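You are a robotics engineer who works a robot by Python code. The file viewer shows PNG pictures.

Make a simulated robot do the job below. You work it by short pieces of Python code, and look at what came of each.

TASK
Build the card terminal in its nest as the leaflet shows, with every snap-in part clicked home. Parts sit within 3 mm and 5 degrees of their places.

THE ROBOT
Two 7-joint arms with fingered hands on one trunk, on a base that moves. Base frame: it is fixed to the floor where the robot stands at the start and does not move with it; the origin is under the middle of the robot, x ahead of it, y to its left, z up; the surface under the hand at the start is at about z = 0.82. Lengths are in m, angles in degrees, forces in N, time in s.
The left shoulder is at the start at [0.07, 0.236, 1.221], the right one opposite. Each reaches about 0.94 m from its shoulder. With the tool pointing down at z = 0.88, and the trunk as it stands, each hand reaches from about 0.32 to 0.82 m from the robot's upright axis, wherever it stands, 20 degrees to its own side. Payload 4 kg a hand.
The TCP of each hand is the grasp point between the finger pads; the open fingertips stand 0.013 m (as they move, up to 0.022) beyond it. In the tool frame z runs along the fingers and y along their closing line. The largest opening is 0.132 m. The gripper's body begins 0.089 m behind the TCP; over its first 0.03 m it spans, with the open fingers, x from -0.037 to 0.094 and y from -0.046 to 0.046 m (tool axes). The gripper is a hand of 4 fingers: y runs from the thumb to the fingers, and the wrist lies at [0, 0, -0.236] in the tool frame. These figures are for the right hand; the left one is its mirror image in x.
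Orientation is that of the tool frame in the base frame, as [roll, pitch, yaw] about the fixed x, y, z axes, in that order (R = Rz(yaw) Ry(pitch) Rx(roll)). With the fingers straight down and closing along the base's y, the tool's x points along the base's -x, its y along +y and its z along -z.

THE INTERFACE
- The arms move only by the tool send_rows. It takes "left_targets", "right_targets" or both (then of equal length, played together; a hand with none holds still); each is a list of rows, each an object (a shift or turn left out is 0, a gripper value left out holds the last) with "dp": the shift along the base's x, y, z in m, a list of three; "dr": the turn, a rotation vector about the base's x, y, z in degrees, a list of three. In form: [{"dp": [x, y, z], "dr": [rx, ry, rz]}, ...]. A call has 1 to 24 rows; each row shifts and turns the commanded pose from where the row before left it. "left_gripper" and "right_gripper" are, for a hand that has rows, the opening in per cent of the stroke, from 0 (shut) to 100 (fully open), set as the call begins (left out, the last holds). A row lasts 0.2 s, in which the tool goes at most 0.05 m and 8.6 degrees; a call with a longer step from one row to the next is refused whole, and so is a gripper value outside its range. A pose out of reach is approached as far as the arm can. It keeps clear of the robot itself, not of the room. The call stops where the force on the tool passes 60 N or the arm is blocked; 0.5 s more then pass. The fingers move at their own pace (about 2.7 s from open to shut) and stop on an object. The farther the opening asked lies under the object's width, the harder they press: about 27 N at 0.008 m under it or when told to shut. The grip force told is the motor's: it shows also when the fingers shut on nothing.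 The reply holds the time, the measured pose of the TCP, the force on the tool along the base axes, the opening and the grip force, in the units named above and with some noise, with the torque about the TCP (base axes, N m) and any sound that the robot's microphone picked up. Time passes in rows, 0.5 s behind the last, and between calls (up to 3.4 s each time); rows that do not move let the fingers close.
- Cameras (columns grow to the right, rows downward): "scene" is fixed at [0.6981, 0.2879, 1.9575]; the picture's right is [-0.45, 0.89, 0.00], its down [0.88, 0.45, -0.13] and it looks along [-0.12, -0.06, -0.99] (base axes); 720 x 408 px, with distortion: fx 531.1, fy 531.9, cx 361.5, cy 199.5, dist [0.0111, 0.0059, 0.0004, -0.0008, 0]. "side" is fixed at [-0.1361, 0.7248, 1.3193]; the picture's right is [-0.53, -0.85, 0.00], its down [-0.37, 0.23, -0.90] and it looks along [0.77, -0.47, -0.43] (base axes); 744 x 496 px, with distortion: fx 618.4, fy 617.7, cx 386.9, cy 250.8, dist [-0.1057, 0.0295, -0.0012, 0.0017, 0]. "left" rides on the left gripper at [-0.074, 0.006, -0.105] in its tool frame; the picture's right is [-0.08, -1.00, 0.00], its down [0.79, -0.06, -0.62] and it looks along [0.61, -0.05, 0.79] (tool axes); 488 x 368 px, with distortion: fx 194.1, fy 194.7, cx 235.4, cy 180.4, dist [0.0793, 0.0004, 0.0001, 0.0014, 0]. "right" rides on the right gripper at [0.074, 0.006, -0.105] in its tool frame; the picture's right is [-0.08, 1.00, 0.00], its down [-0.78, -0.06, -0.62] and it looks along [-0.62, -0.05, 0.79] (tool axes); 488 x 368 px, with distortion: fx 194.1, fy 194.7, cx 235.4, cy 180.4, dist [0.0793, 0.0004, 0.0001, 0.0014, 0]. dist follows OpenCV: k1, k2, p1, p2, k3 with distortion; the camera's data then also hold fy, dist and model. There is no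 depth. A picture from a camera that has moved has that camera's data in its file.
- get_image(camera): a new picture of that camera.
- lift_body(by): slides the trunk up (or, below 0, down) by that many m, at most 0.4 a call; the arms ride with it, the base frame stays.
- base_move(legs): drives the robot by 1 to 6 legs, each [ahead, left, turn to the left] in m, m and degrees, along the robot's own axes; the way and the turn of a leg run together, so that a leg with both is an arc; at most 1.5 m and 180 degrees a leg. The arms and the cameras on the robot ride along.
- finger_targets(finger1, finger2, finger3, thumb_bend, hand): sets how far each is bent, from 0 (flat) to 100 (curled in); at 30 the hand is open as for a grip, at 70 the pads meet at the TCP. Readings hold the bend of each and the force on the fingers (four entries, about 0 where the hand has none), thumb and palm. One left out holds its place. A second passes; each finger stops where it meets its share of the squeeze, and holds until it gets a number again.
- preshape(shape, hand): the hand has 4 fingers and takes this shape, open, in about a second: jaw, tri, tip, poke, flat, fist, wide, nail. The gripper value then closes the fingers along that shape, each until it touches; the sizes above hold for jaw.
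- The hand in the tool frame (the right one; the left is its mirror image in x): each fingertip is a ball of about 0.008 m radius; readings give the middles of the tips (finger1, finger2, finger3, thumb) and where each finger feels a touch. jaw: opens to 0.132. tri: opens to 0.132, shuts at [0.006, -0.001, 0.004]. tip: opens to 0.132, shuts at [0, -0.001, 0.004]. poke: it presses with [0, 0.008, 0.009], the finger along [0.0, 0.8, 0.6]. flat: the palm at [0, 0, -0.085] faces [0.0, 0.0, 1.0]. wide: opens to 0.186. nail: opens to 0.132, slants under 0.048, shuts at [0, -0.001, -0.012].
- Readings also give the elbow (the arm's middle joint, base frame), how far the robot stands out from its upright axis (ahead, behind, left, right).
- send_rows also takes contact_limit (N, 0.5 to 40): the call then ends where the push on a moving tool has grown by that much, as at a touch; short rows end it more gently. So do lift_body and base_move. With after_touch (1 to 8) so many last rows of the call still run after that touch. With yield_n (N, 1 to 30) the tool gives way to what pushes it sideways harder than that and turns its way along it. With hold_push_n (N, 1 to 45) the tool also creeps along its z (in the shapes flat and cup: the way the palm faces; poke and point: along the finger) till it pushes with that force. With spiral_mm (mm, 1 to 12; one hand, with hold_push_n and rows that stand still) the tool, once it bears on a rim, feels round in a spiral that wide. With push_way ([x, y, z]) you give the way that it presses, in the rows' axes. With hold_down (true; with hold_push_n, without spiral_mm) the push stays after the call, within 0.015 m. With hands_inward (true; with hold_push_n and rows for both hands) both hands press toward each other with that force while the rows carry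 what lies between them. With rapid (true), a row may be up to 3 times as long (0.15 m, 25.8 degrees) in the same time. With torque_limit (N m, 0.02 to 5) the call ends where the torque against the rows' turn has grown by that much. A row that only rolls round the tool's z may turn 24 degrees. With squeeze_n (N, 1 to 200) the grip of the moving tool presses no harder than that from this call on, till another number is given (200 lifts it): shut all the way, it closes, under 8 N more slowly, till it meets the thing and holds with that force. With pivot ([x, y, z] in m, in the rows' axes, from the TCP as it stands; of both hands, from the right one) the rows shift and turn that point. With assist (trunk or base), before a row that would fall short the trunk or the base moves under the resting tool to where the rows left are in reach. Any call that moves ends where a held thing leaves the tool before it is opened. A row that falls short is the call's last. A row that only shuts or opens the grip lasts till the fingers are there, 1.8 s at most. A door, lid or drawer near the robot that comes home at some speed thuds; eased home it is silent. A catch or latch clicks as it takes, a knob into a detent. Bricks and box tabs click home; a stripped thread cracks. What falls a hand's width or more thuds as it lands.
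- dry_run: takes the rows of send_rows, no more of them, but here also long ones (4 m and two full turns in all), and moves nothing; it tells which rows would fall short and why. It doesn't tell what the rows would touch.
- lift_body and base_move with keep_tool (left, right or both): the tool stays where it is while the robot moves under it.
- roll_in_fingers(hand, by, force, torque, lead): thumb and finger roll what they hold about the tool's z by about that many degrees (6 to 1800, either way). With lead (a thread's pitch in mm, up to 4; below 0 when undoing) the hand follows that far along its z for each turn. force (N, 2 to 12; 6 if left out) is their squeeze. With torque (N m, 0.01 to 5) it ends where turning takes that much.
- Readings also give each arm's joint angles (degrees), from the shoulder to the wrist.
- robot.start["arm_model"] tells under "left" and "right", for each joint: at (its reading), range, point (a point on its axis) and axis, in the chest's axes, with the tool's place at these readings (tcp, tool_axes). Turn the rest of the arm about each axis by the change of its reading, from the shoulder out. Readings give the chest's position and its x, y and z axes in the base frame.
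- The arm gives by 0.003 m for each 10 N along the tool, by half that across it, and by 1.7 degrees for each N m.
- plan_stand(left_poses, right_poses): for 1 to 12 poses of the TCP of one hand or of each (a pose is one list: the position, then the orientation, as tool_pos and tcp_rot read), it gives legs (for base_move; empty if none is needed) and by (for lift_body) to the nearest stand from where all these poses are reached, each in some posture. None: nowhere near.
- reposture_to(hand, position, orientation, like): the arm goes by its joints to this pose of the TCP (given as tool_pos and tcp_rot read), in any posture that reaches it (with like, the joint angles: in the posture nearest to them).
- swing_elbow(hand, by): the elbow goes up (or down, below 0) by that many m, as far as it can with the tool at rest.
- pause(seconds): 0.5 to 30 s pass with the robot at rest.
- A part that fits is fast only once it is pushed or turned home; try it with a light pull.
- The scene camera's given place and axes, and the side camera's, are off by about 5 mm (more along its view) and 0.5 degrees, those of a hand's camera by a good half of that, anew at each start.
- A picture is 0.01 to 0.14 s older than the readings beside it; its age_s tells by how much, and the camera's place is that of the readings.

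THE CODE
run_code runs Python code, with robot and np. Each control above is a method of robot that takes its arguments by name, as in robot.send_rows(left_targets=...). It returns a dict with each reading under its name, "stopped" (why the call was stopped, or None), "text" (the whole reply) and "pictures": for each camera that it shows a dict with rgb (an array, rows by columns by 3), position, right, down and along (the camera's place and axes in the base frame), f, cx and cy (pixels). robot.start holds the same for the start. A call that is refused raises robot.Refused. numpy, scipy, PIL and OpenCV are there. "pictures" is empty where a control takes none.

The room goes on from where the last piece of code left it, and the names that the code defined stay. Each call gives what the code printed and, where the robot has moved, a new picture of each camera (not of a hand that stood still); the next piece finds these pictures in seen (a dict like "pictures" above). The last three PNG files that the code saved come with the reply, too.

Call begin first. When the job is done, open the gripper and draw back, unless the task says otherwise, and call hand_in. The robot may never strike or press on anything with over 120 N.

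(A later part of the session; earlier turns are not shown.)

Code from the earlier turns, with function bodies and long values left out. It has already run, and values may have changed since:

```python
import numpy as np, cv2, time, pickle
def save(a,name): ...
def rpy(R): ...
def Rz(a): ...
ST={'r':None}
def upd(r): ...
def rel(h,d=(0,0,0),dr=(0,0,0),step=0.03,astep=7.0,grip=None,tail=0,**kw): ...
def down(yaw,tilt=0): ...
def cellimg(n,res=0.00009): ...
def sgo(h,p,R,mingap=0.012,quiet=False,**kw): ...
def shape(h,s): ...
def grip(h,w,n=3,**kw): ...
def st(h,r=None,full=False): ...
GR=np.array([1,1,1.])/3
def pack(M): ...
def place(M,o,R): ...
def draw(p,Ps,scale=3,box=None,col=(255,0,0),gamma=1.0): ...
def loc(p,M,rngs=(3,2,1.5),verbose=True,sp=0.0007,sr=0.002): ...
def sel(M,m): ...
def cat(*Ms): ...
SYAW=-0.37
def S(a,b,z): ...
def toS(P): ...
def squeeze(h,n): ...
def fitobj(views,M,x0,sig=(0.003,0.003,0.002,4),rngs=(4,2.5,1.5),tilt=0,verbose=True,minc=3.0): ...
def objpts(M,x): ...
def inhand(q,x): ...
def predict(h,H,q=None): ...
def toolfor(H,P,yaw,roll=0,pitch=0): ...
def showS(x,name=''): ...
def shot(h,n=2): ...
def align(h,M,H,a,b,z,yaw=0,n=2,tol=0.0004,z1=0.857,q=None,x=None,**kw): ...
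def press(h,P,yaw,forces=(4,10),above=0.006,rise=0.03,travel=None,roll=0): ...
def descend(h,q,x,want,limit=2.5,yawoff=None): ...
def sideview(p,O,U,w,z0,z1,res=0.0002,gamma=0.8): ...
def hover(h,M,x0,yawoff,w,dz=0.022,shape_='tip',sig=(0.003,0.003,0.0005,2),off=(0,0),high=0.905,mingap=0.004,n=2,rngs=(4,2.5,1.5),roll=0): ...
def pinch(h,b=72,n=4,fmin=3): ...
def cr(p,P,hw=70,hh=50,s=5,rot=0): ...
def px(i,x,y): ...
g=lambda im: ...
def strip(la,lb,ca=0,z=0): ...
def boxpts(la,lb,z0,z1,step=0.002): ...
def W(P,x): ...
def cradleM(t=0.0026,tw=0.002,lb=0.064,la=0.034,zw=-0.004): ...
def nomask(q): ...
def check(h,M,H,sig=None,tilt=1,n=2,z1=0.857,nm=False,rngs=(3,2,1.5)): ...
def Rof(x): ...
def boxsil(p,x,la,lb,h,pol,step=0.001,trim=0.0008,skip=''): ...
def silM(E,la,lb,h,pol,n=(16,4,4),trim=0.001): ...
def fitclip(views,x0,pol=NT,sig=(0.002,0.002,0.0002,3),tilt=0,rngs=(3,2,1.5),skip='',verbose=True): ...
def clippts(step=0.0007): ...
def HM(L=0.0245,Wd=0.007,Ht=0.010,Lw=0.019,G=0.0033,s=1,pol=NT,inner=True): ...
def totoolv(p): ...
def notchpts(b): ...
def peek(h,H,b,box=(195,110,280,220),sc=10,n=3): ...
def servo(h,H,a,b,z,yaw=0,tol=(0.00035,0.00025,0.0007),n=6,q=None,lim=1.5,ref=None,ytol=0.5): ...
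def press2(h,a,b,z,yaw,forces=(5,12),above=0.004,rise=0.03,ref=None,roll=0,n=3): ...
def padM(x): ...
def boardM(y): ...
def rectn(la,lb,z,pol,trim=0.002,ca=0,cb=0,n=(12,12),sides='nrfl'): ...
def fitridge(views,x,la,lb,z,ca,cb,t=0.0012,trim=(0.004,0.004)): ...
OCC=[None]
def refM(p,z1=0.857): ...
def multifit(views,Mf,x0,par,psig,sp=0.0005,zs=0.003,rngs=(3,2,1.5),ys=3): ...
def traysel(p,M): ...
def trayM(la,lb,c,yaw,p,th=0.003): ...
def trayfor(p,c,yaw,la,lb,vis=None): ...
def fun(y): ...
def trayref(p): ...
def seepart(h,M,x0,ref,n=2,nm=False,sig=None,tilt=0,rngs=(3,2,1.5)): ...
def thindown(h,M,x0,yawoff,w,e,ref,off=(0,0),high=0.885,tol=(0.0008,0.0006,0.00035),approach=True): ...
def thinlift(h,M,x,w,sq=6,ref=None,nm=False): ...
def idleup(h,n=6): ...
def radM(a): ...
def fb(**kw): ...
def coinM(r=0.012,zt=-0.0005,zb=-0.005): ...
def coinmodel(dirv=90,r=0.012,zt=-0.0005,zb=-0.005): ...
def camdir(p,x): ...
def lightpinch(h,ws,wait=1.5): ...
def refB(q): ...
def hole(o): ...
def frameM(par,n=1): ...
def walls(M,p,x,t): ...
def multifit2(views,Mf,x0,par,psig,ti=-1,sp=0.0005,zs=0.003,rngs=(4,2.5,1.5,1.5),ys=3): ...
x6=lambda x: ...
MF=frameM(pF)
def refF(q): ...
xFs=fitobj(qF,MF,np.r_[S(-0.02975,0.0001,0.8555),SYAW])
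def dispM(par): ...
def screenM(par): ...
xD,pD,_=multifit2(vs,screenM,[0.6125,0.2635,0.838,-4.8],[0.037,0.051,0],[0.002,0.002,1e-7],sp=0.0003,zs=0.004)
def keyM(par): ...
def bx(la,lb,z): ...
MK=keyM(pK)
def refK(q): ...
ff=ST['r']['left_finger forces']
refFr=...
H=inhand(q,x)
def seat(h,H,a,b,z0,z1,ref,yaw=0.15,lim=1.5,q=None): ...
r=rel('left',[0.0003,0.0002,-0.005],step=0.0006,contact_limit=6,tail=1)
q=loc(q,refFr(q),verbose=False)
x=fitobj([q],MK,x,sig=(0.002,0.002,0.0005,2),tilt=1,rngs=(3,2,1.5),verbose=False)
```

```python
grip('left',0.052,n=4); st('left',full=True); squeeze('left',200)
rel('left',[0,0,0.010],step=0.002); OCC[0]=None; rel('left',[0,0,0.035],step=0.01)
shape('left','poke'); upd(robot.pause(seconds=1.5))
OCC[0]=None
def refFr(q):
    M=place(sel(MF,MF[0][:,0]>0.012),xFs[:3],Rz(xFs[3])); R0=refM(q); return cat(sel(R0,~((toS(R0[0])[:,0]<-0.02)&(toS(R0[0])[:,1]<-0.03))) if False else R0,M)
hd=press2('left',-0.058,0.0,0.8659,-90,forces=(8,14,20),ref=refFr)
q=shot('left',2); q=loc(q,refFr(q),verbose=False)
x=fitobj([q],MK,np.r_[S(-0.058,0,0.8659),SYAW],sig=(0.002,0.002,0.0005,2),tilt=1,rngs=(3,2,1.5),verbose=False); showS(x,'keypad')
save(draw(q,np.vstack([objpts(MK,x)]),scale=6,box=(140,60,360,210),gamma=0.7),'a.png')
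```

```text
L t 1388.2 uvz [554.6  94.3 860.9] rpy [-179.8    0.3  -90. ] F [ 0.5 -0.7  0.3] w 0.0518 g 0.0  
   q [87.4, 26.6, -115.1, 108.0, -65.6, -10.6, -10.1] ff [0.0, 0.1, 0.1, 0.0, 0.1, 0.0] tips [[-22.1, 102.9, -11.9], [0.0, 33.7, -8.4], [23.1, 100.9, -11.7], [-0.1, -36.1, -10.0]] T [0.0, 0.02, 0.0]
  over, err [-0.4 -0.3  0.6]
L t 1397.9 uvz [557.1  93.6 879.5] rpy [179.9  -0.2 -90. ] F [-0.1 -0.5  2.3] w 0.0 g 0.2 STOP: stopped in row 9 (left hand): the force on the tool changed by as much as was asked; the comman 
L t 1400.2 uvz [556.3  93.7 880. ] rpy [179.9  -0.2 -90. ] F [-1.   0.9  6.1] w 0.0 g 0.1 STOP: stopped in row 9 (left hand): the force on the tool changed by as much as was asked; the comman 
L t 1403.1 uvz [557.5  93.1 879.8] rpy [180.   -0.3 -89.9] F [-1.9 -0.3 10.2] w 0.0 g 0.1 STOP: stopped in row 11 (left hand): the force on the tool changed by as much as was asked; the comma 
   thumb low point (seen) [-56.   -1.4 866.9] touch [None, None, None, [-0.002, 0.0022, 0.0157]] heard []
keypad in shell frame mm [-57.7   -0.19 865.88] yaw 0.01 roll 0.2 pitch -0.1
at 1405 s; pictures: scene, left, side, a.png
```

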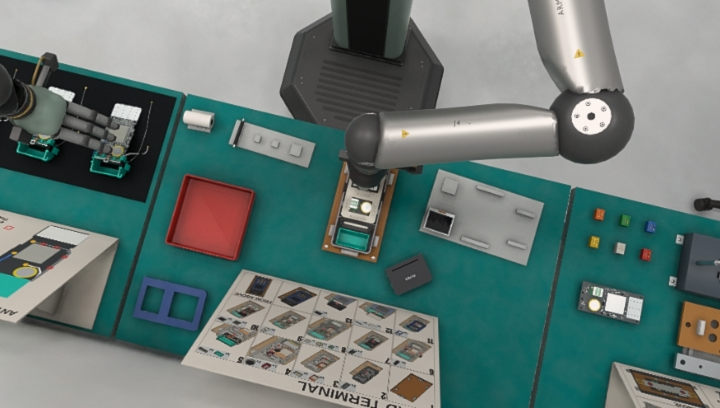

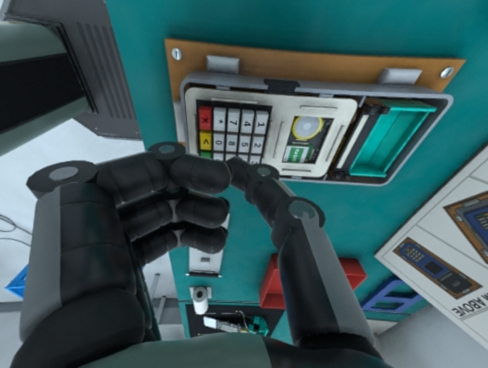

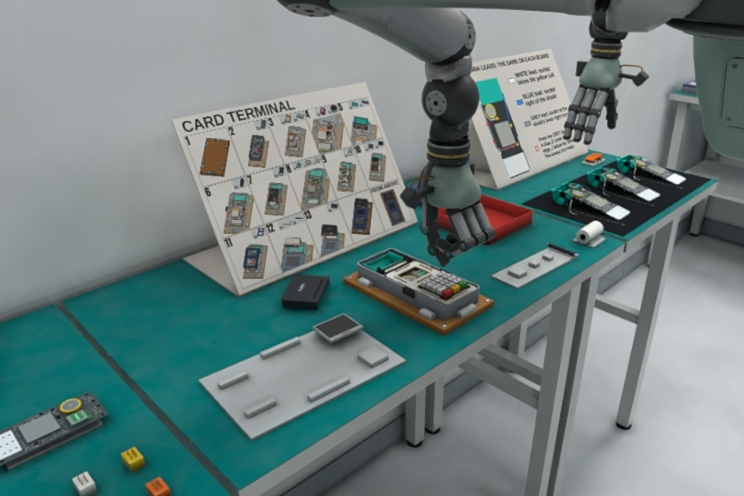

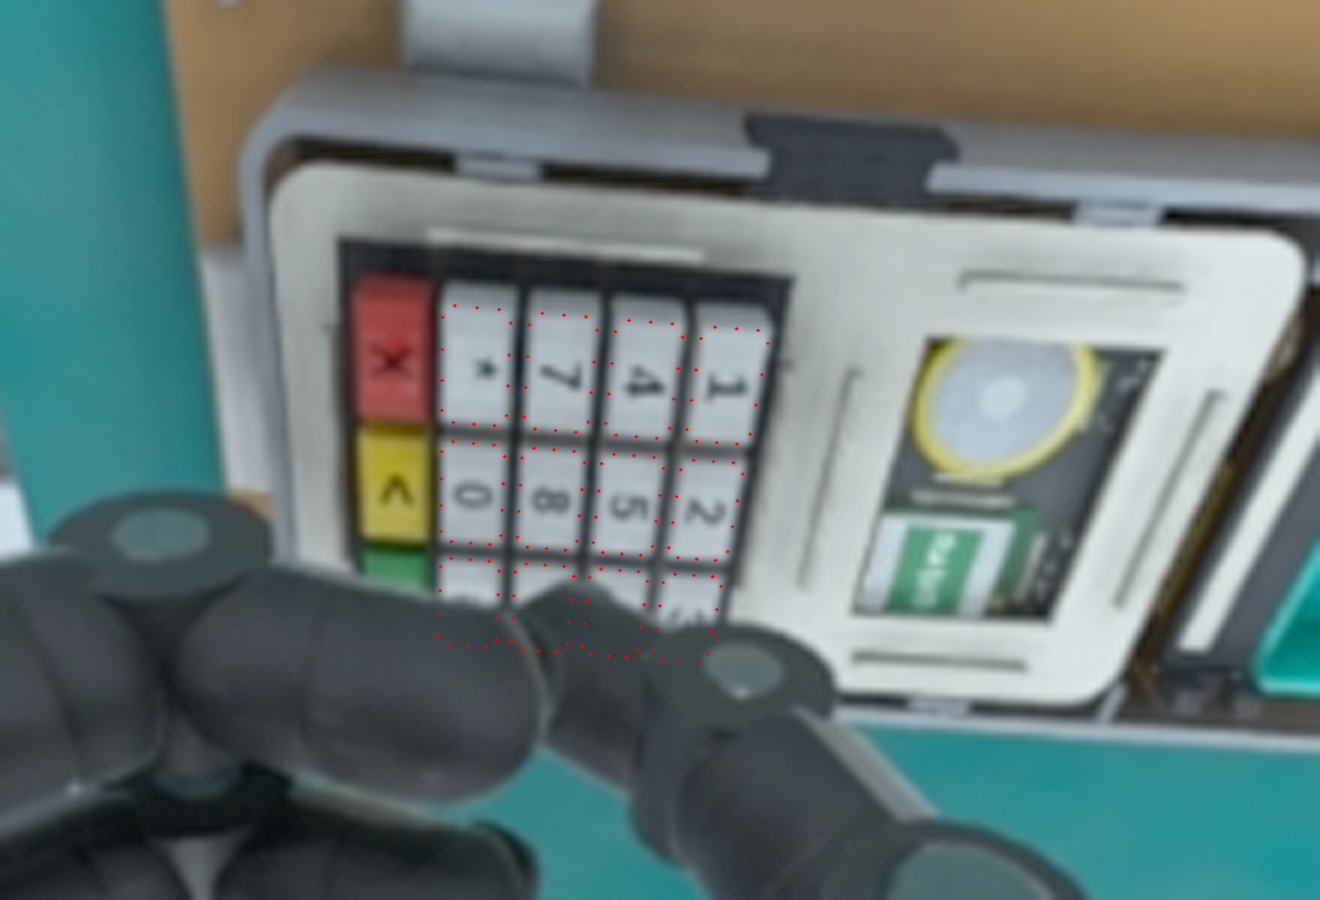

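```python
MD=pack(rectn(0.0375,0.0515,0,-GR,trim=0.002,n=(14,16),ca=0.002)+rectn(0.046,0.056,0,GR,trim=0.002,n=(14,16)))
xDb=np.r_[xD[:3]+Rz(xD[3])@[-0.002,0,0],xD[3]]
def refD(q): return place(MD,xDb[:3],Rz(xDb[3]))
rel('left',[0,0,0.01]); shape('left','nail'); grip('left',0.059,n=3)
R=down(xDb[3])
sgo('left',[xDb[0],xDb[1],0.905],R,astep=8,quiet=True,step=0.025); sgo('left',[xDb[0],xDb[1],0.846],R,step=0.012,quiet=True)
grip('left',0.054,n=3); st('left',full=True)
q,x=seepart('left',MD,xDb,refD,rngs=(2,1.5))
save(draw(q,objpts(MD,x),scale=7,box=(150,105,330,235),gamma=0.9),'a.png')
```

```text
L t 1414.9 uvz [610.8 261.6 848.1] rpy [-179.9   -0.1   -5.3] F [ 0.2  0.1 -0.3] w 0.0521 g 0.0  
   q [81.7, 48.1, -108.4, 97.6, -66.1, -9.0, 43.3] ff [0.1, 0.0, 0.0, 0.0, 0.0, 0.0] tips [[-22.6, 103.5, -12.9], [0.2, 35.4, -6.8], [23.0, 101.5, -12.0], [0.0, -36.5, -8.4]] T [0.03, 0.0, -0.05]
   part [611.26 262.77 837.44] yaw -4.89 in tool [-0.37 -0.03 10.04] read-seen [-0.9 -1.1  0.6]
at 1415 s; pictures: scene, left, side, a.png
```

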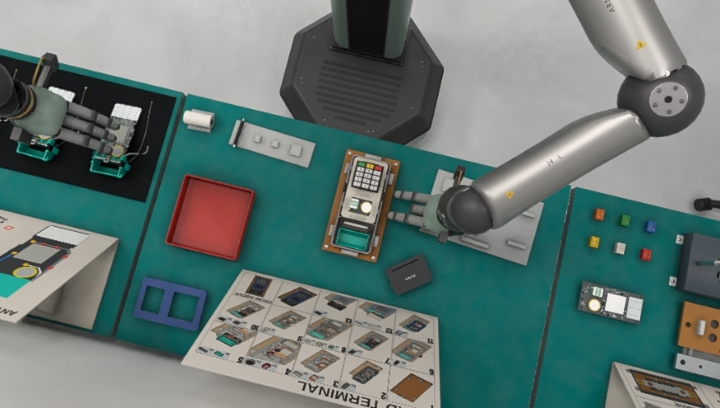

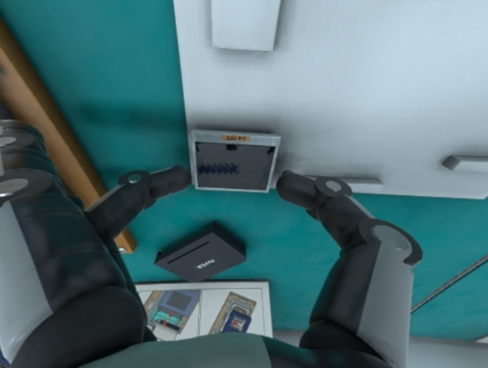

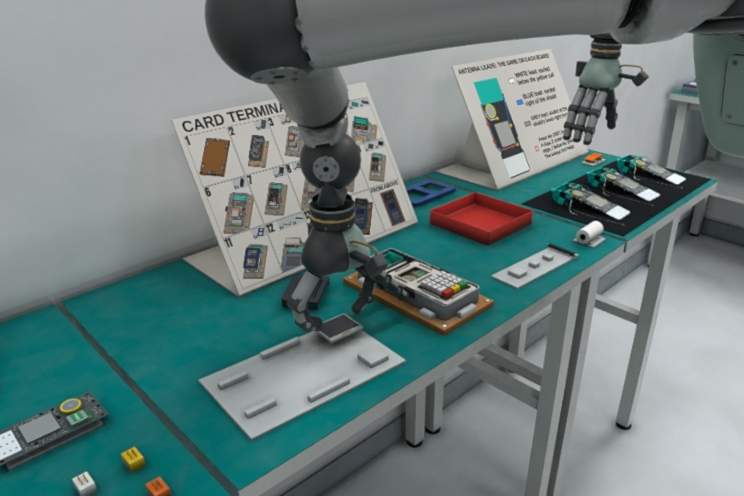

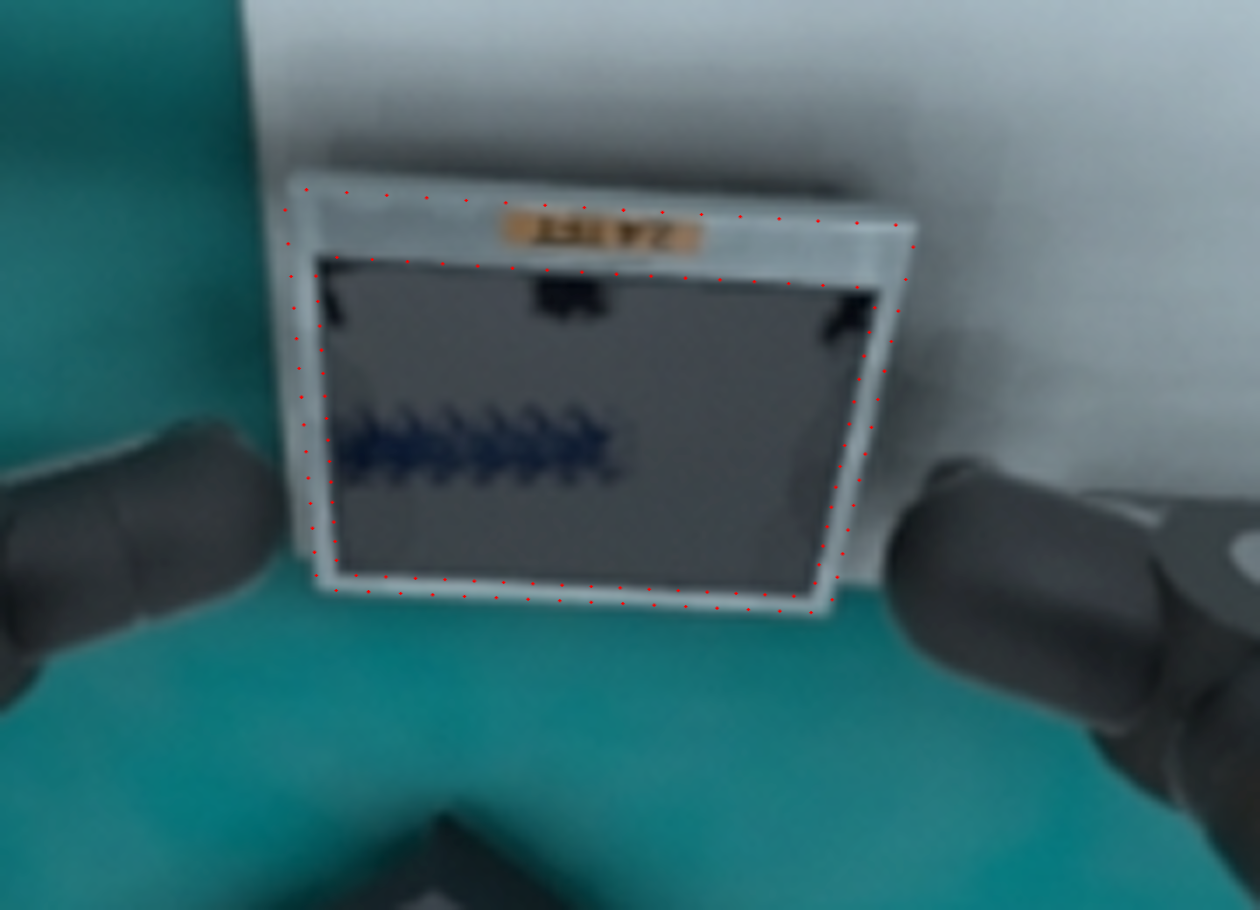

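```python
q,x=thindown('left',MD,xDb,0,0.05,0.0012,refD,off=(0,0.0),approach=False,tol=(0.0008,0.0007,0.0004))
st('left',full=True)
grip('left',0.044,n=4,squeeze_n=5); st('left',full=True); print(ST['r'].get('left_touch'),ST['r']['left_bend'])
q0,x=seepart('left',MD,x,refD,rngs=(2,1.5)); H=inhand(q0,x)
save(draw(q0,objpts(MD,x),scale=7,box=(150,115,330,245),gamma=0.9),'a.png')
```

```text
part [611.26 262.77 837.44] yaw -4.90 in tool [-0.37 -0.03 10.05] read-seen [-0.9 -1.1  0.6]
   part [611.27 262.79 837.42] yaw -5.22 in tool [ 0.05 -0.76 -5.3 ] read-seen [ 0.3 -0.2 -0.1]
   part [611.24 262.8  837.44] yaw -5.25 in tool [-0.02 -0.56 -4.07] read-seen [-1.6 -0.3 -0.3]
L t 1417.7 uvz [609.6 262.  833.1] rpy [-179.8   -0.1   -4.8] F [-0.   0.4  0.8] w 0.0534 g 0.1  
   q [80.1, 47.5, -108.6, 96.0, -64.8, -9.6, 42.9] ff [0.0, 0.0, 0.0, 0.0, 0.0, 0.1] tips [[-22.6, 103.5, -12.9], [0.2, 35.4, -6.8], [23.0, 101.5, -12.0], [-0.1, -36.6, -9.1]] T [0.02, -0.03, 0.0]
L t 1419.2 uvz [609.5 262.  833.4] rpy [-179.8   -0.1   -4.8] F [ 0.3 -0.4  1.4] w 0.0498 g 5.2  
   q [80.1, 47.5, -108.6, 96.1, -64.8, -9.6, 43.0] ff [0.0, 4.1, 0.0, 0.0, 4.3, 0.0] tips [[-23.7, 87.2, -0.8], [0.1, 31.3, -9.6], [22.7, 90.1, -1.6], [0.2, -34.4, -10.5]] T [0.02, -0.01, 0.02]
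[None, [0.0015, 0.0273, -0.0023], None, [-0.0003, -0.0284, -0.0021]] [16.0, 60.0, 13.0, 42.0]
   part [611.26 262.8  837.44] yaw -4.82 in tool [ 0.13 -1.04 -3.73] read-seen [-1.5  0.2 -0.3]
at 1419 s; pictures: scene, left, side, a.png
```

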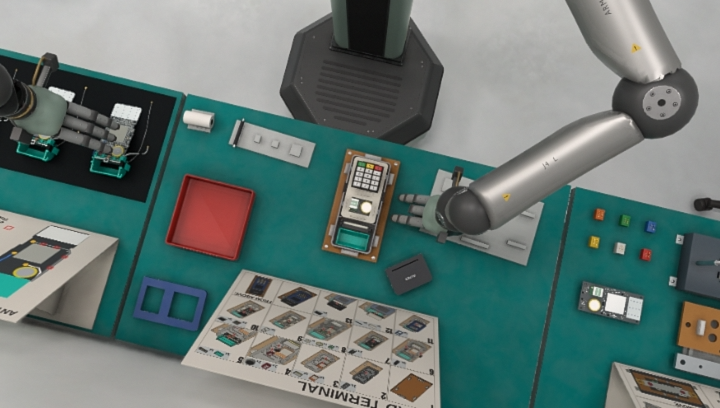

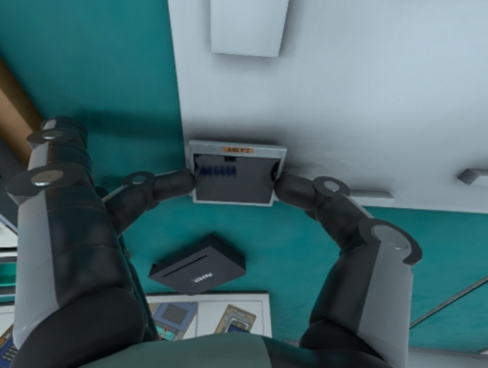

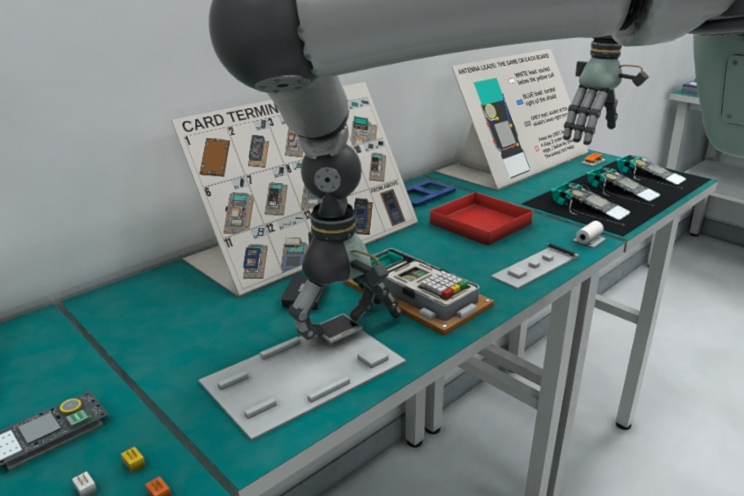

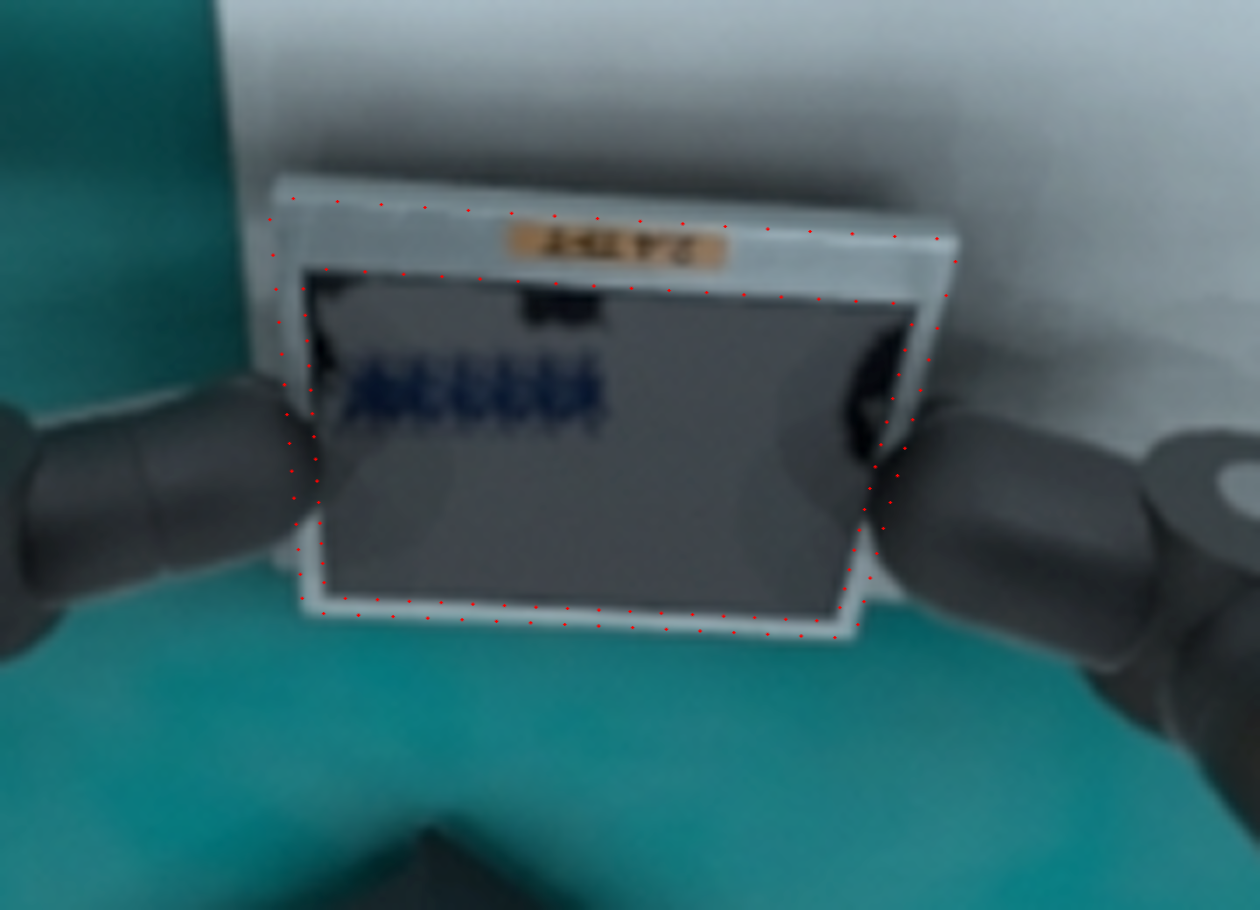

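```python
rel('left',[0,0,0.006],step=0.001); upd(robot.pause(seconds=1.0)); st('left',full=True); print(ST['r'].get('left_touch'))
q=shot('left',2); x=fitobj([q],MD,predict('left',H,q),sig=(0.002,0.002,0.0004,2),tilt=2,rngs=(2,1.5)); print(inhand(q,x)[0]*1000,H[0]*1000)
ff=ST['r']['left_finger forces']
if ff[1]>2 and ff[4]>2 and abs(x[4])<2 and abs(x[5])<2 and abs(inhand(q,x)[0][2]-H[0][2])<0.0008:
    H=inhand(q,x)
    rel('left',[0,0,0.010],step=0.003); rel('left',[0,0,0.035],step=0.006)
    p,R=toolfor(H,S(0.0061,0.0001,0.890),SYAW+0.15,0,0); print(rpy(R))
    sgo('left',p,R,step=0.012,astep=3,quiet=True); st('left',full=True)
    sgo('left',p-[0,0,0.020],R,step=0.004,astep=3,quiet=True); st('left')
    OCC[0]=('left',H,0.046,0.056,-0.005,0.0)
    xKs=np.r_[S(-0.0577,-0.0002,0.8659),SYAW]
    def refKs(q): return cat(refM(q),place(MK,xKs[:3],Rz(xKs[3])))
    q=shot('left',2); q=loc(q,refKs(q)); x=fitobj([q],MD,predict('left',H,q),sig=(0.002,0.002,0.0003,2),tilt=1,rngs=(3,2,1.5)); showS(x,'display'); print(inhand(q,x)[0]*1000)
    save(draw(q,np.vstack([objpts(MD,x),refKs(q)[0]]),scale=4,box=(130,0,350,250),gamma=0.8),'a.png')
```

```text
L t 1421.8 uvz [612.2 261.7 839.8] rpy [-179.8   -0.1   -4.8] F [0.8 0.2 0.1] w 0.0498 g 4.9  
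   q [80.6, 47.6, -108.3, 96.5, -65.5, -9.3, 43.3] ff [0.0, 3.7, 0.1, 0.0, 3.8, 0.1] tips [[-22.9, 82.0, 2.4], [0.1, 31.3, -9.6], [22.6, 82.7, 1.0], [0.2, -34.4, -10.5]] T [0.0, -0.02, -0.04]
[None, [0.0009, 0.0271, -0.0016], None, [-0.0009, -0.029, -0.0009]]
  fit n 82 inl 0.94 med 0.08
  obj mm [612.1  262.79 843.67] yaw,roll,pitch [-4.87 -0.3  -0.21] sd [0.21 0.13 0.27] [0.37 0.59 0.35]
[ 0.0372 -1.0323 -3.7299] [ 0.1289 -1.0408 -3.7315]
[-179.4924    0.2219   -0.1714]
L t 1428.1 uvz [617.7  94.7 885.8] rpy [-179.5    0.4   -0.3] F [-1.  -0.3  0.1] w 0.0498 g 5.3  
   q [86.0, 25.5, -107.5, 95.7, -71.6, -5.5, 69.6] ff [0.0, 3.1, 0.0, 0.0, 3.0, 0.1] tips [[-22.9, 82.0, 2.4], [0.1, 31.3, -9.6], [22.6, 81.5, 1.4], [0.2, -34.4, -10.5]] T [0.0, -0.06, -0.01]
L t 1429.4 uvz [621.6  93.2 865.7] rpy [-179.5    0.4   -0.3] F [ 0.9  0.4 -0.5] w 0.0498 g 4.7  
  fit n 457 inl 0.91 med 0.24
  loc mm [-0.28 -0.01  0.86] deg [-0.31  0.    0.01] sd [0.03 0.05 0.08]
  fit n 72 inl 0.97 med 0.13
  obj mm [621.26  94.67 869.63] yaw,roll,pitch [-0.54 -0.4   0.22] sd [0.18 0.12 0.22] [0.34 0.55 0.36]
display in shell frame mm [  7.06  -0.39 869.63] yaw -0.17 roll -0.4 pitch 0.2
[-0.0088 -1.0102 -3.7113]
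at 1429 s; pictures: scene, left, side, a.png
```

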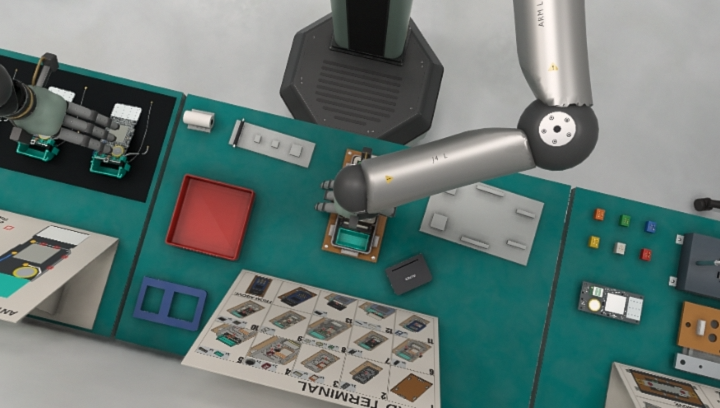

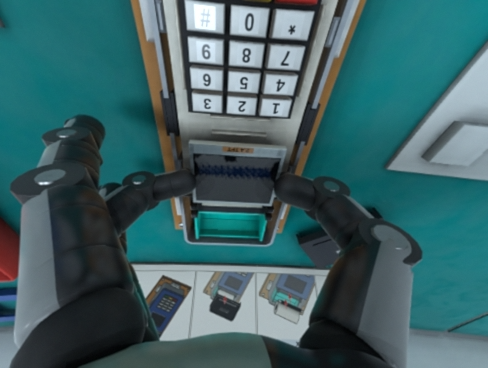

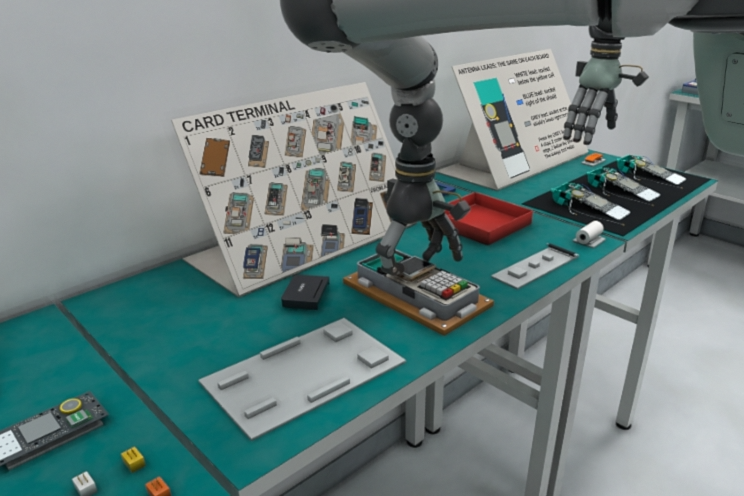

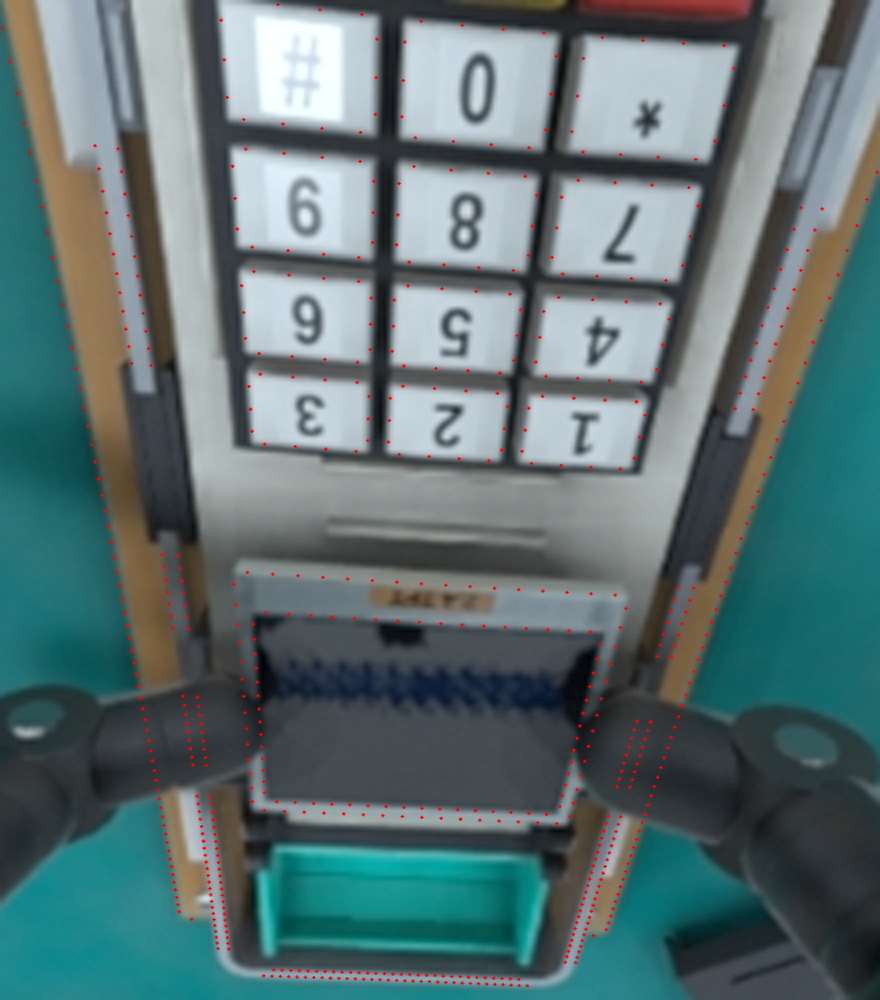

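```python
q,x=seat('left',H,0.0061,0.0001,0.8640,0.8592,refKs,q=q)
x=fitobj([q],MD,x,sig=(0.002,0.002,0.0003,2),tilt=1,rngs=(3,2,1.5),verbose=False); showS(x,'display')
save(draw(q,np.vstack([objpts(MD,x)]),scale=8,box=(160,110,320,230),gamma=0.8),'a.png')
```

```text
err mm [ 1.   -0.47  5.65] dyaw 0.26 read-seen [ 0.4 -0.5 -0.2]
  err mm [0.6  0.78 0.78] dyaw 0.23 read-seen [ 0.8 -0.4 -1.9]
  err mm [-0.58  0.08 -0.18] dyaw 0.26 read-seen [ 0.5 -1.4 -0.9]
  err mm [0.13 0.15 0.02] dyaw 0.23 read-seen [ 0.5  0.1 -0.7]
L t 1433.5 uvz [620.2  92.8 856.7] rpy [-179.5    0.4   -0.3] F [-1.2  0.1  0. ] w 0.0498 g 5.5 STOP: stopped in row 8 (left hand): the force on the tool changed by as much as was asked; the comman 
   q [83.1, 24.2, -108.6, 92.1, -69.2, -7.0, 67.4] ff [0.0, 3.2, 0.1, 0.0, 3.9, 0.0] tips [[-22.9, 82.0, 2.4], [0.1, 31.3, -9.6], [22.6, 81.5, 1.4], [0.2, -34.4, -10.5]] T [0.02, 0.01, 0.0]
[None, [-0.0012, 0.0265, -0.0024], None, [0.0029, -0.0284, -0.0007]]
pred in shell frame mm [  6.41  -0.17 861.13] yaw -0.06 roll -0.2 pitch 0.2
display in shell frame mm [  6.28  -0.22 861.09] yaw 0.08 roll -0.1 pitch -0.5
at 1434 s; pictures: scene, left, side, a.png
```

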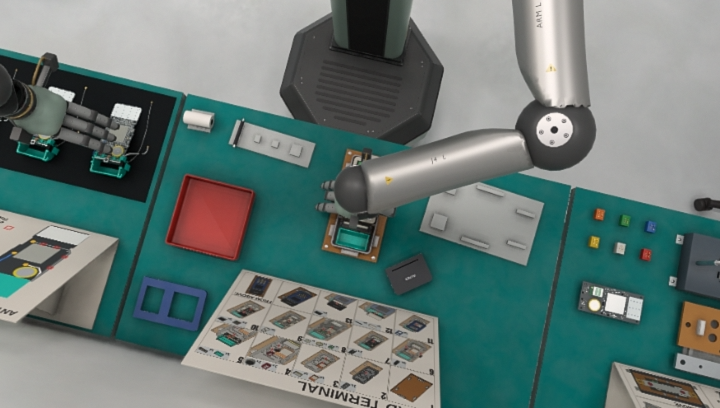

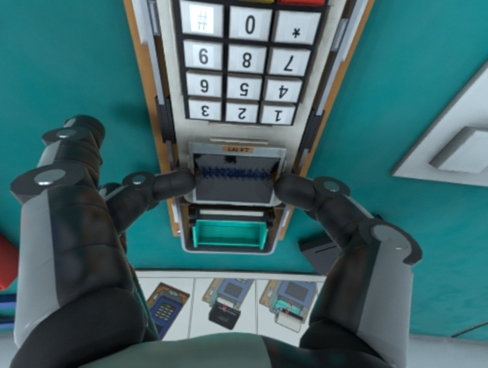

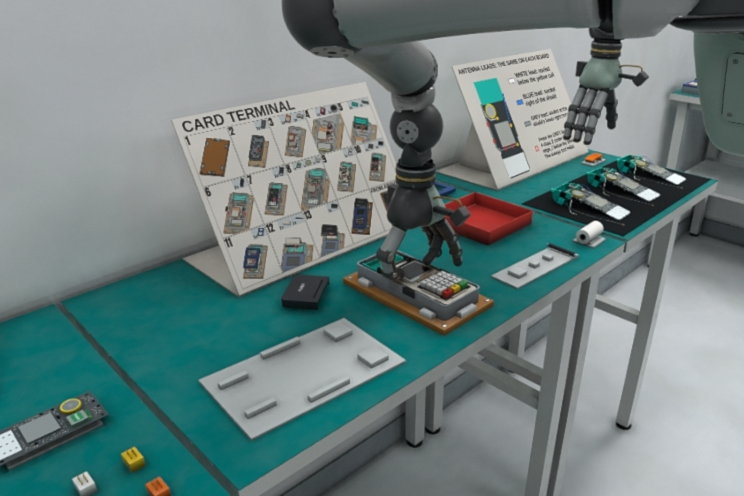

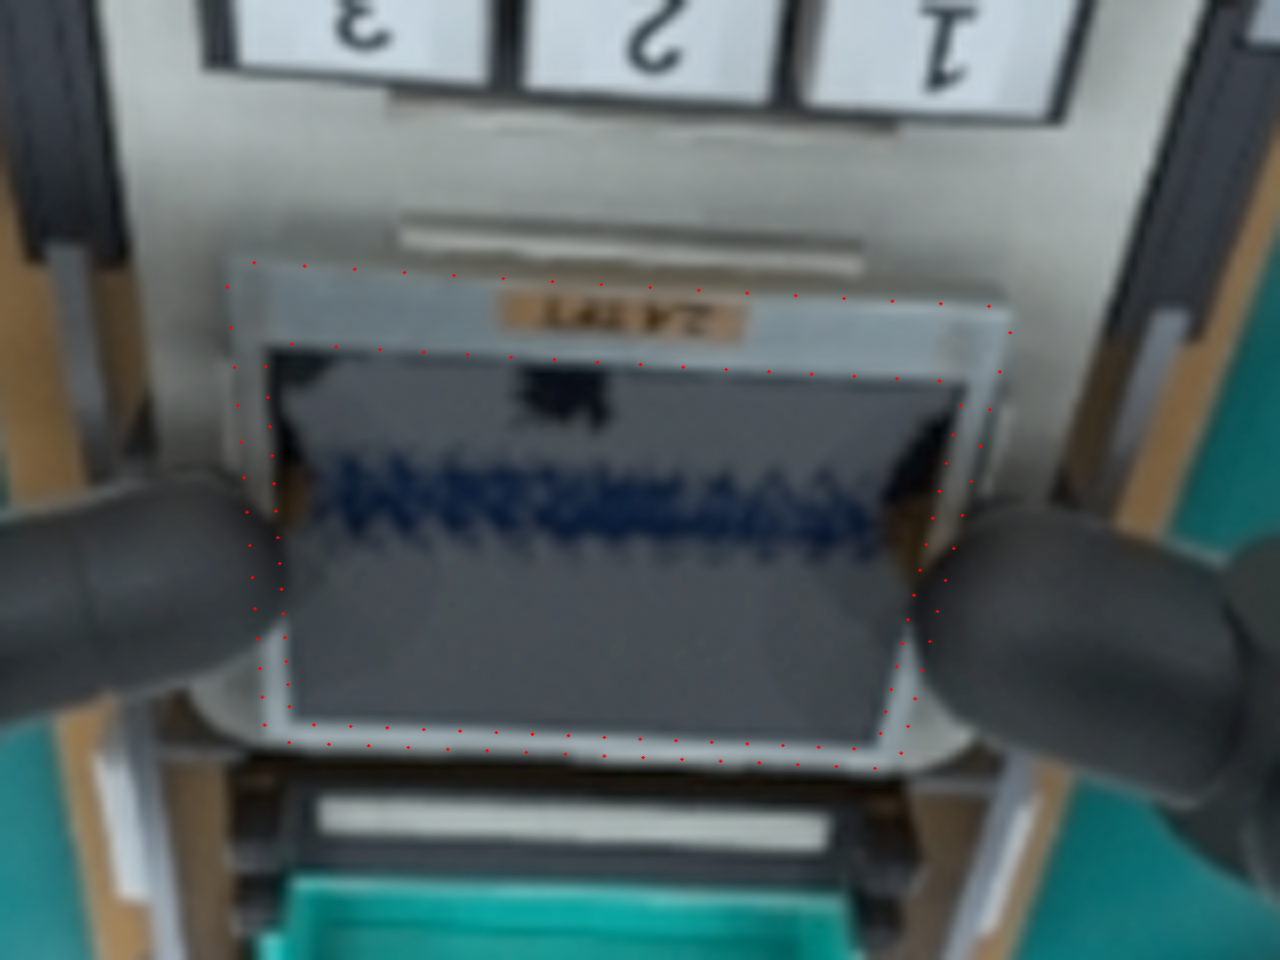

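```python
grip('left',0.055,n=4); st('left',full=True); squeeze('left',200)
rel('left',[0,0,0.012],step=0.002); OCC[0]=None
q=shot('left',2); q=loc(q,refKs(q),verbose=False); x=fitobj([q],MD,np.r_[S(0.0061,0,0.8609),SYAW],sig=(0.002,0.002,0.0005,2),tilt=1,rngs=(3,2,1.5),verbose=False); showS(x,'display')
rel('left',[0,0,0.035],step=0.01)
shape('left','poke'); upd(robot.pause(seconds=1.5))
hd=press2('left',0.005,0.0,0.861,0,forces=(6,12),ref=refKs)
q=shot('left',2); q=loc(q,refKs(q),verbose=False); x=fitobj([q],MD,np.r_[S(0.0061,0,0.8609),SYAW],sig=(0.002,0.002,0.0005,2),tilt=1,rngs=(3,2,1.5),verbose=False); showS(x,'display')
save(cellimg(11),'a.png');save(cellimg(12),'b.png');save(cellimg(13),'c.png')
```

```text
L t 1435.4 uvz [620.7  95.5 859.3] rpy [-179.8    0.3   -0.4] F [-1.5  2.8  6.3] w 0.0532 g 0.0  
   q [83.3, 24.6, -108.4, 92.4, -69.1, -6.9, 67.2] ff [0.0, 7.7, 0.0, 0.0, 0.0, 0.1] tips [[-22.9, 82.0, 2.4], [-0.6, 32.2, -6.6], [22.6, 81.5, 1.4], [0.9, -36.8, -7.5]] T [-0.18, -0.04, -0.05]
display in shell frame mm [  6.39  -0.24 860.81] yaw 0.15 roll -0.4 pitch -0.4
  over, err [ 0.9  0.4 -0.3]
L t 1446.9 uvz [618.8  94.9 875.4] rpy [-179.9   -0.1    0.1] F [-0.3 -0.1  1.3] w 0.0 g 0.0 STOP: stopped in row 9 (left hand): the force on the tool changed by as much as was asked; the comman 
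L t 1448.8 uvz [618.9  94.8 875.7] rpy [180.   -0.2   0. ] F [ 0.4 -0.8  4.9] w 0.0 g 0.1 STOP: stopped in row 7 (left hand): the force on the tool changed by as much as was asked; the comman 
   thumb low point (seen) [  5.4  -0.2 861.2] touch [None, None, None, [-0.0015, 0.0033, 0.0148]] heard []
display in shell frame mm [  6.47  -0.26 860.73] yaw 0.04 roll -0.3 pitch -0.2
at 1450 s; pictures: scene, left, side, a.png, b.png, c.png
```

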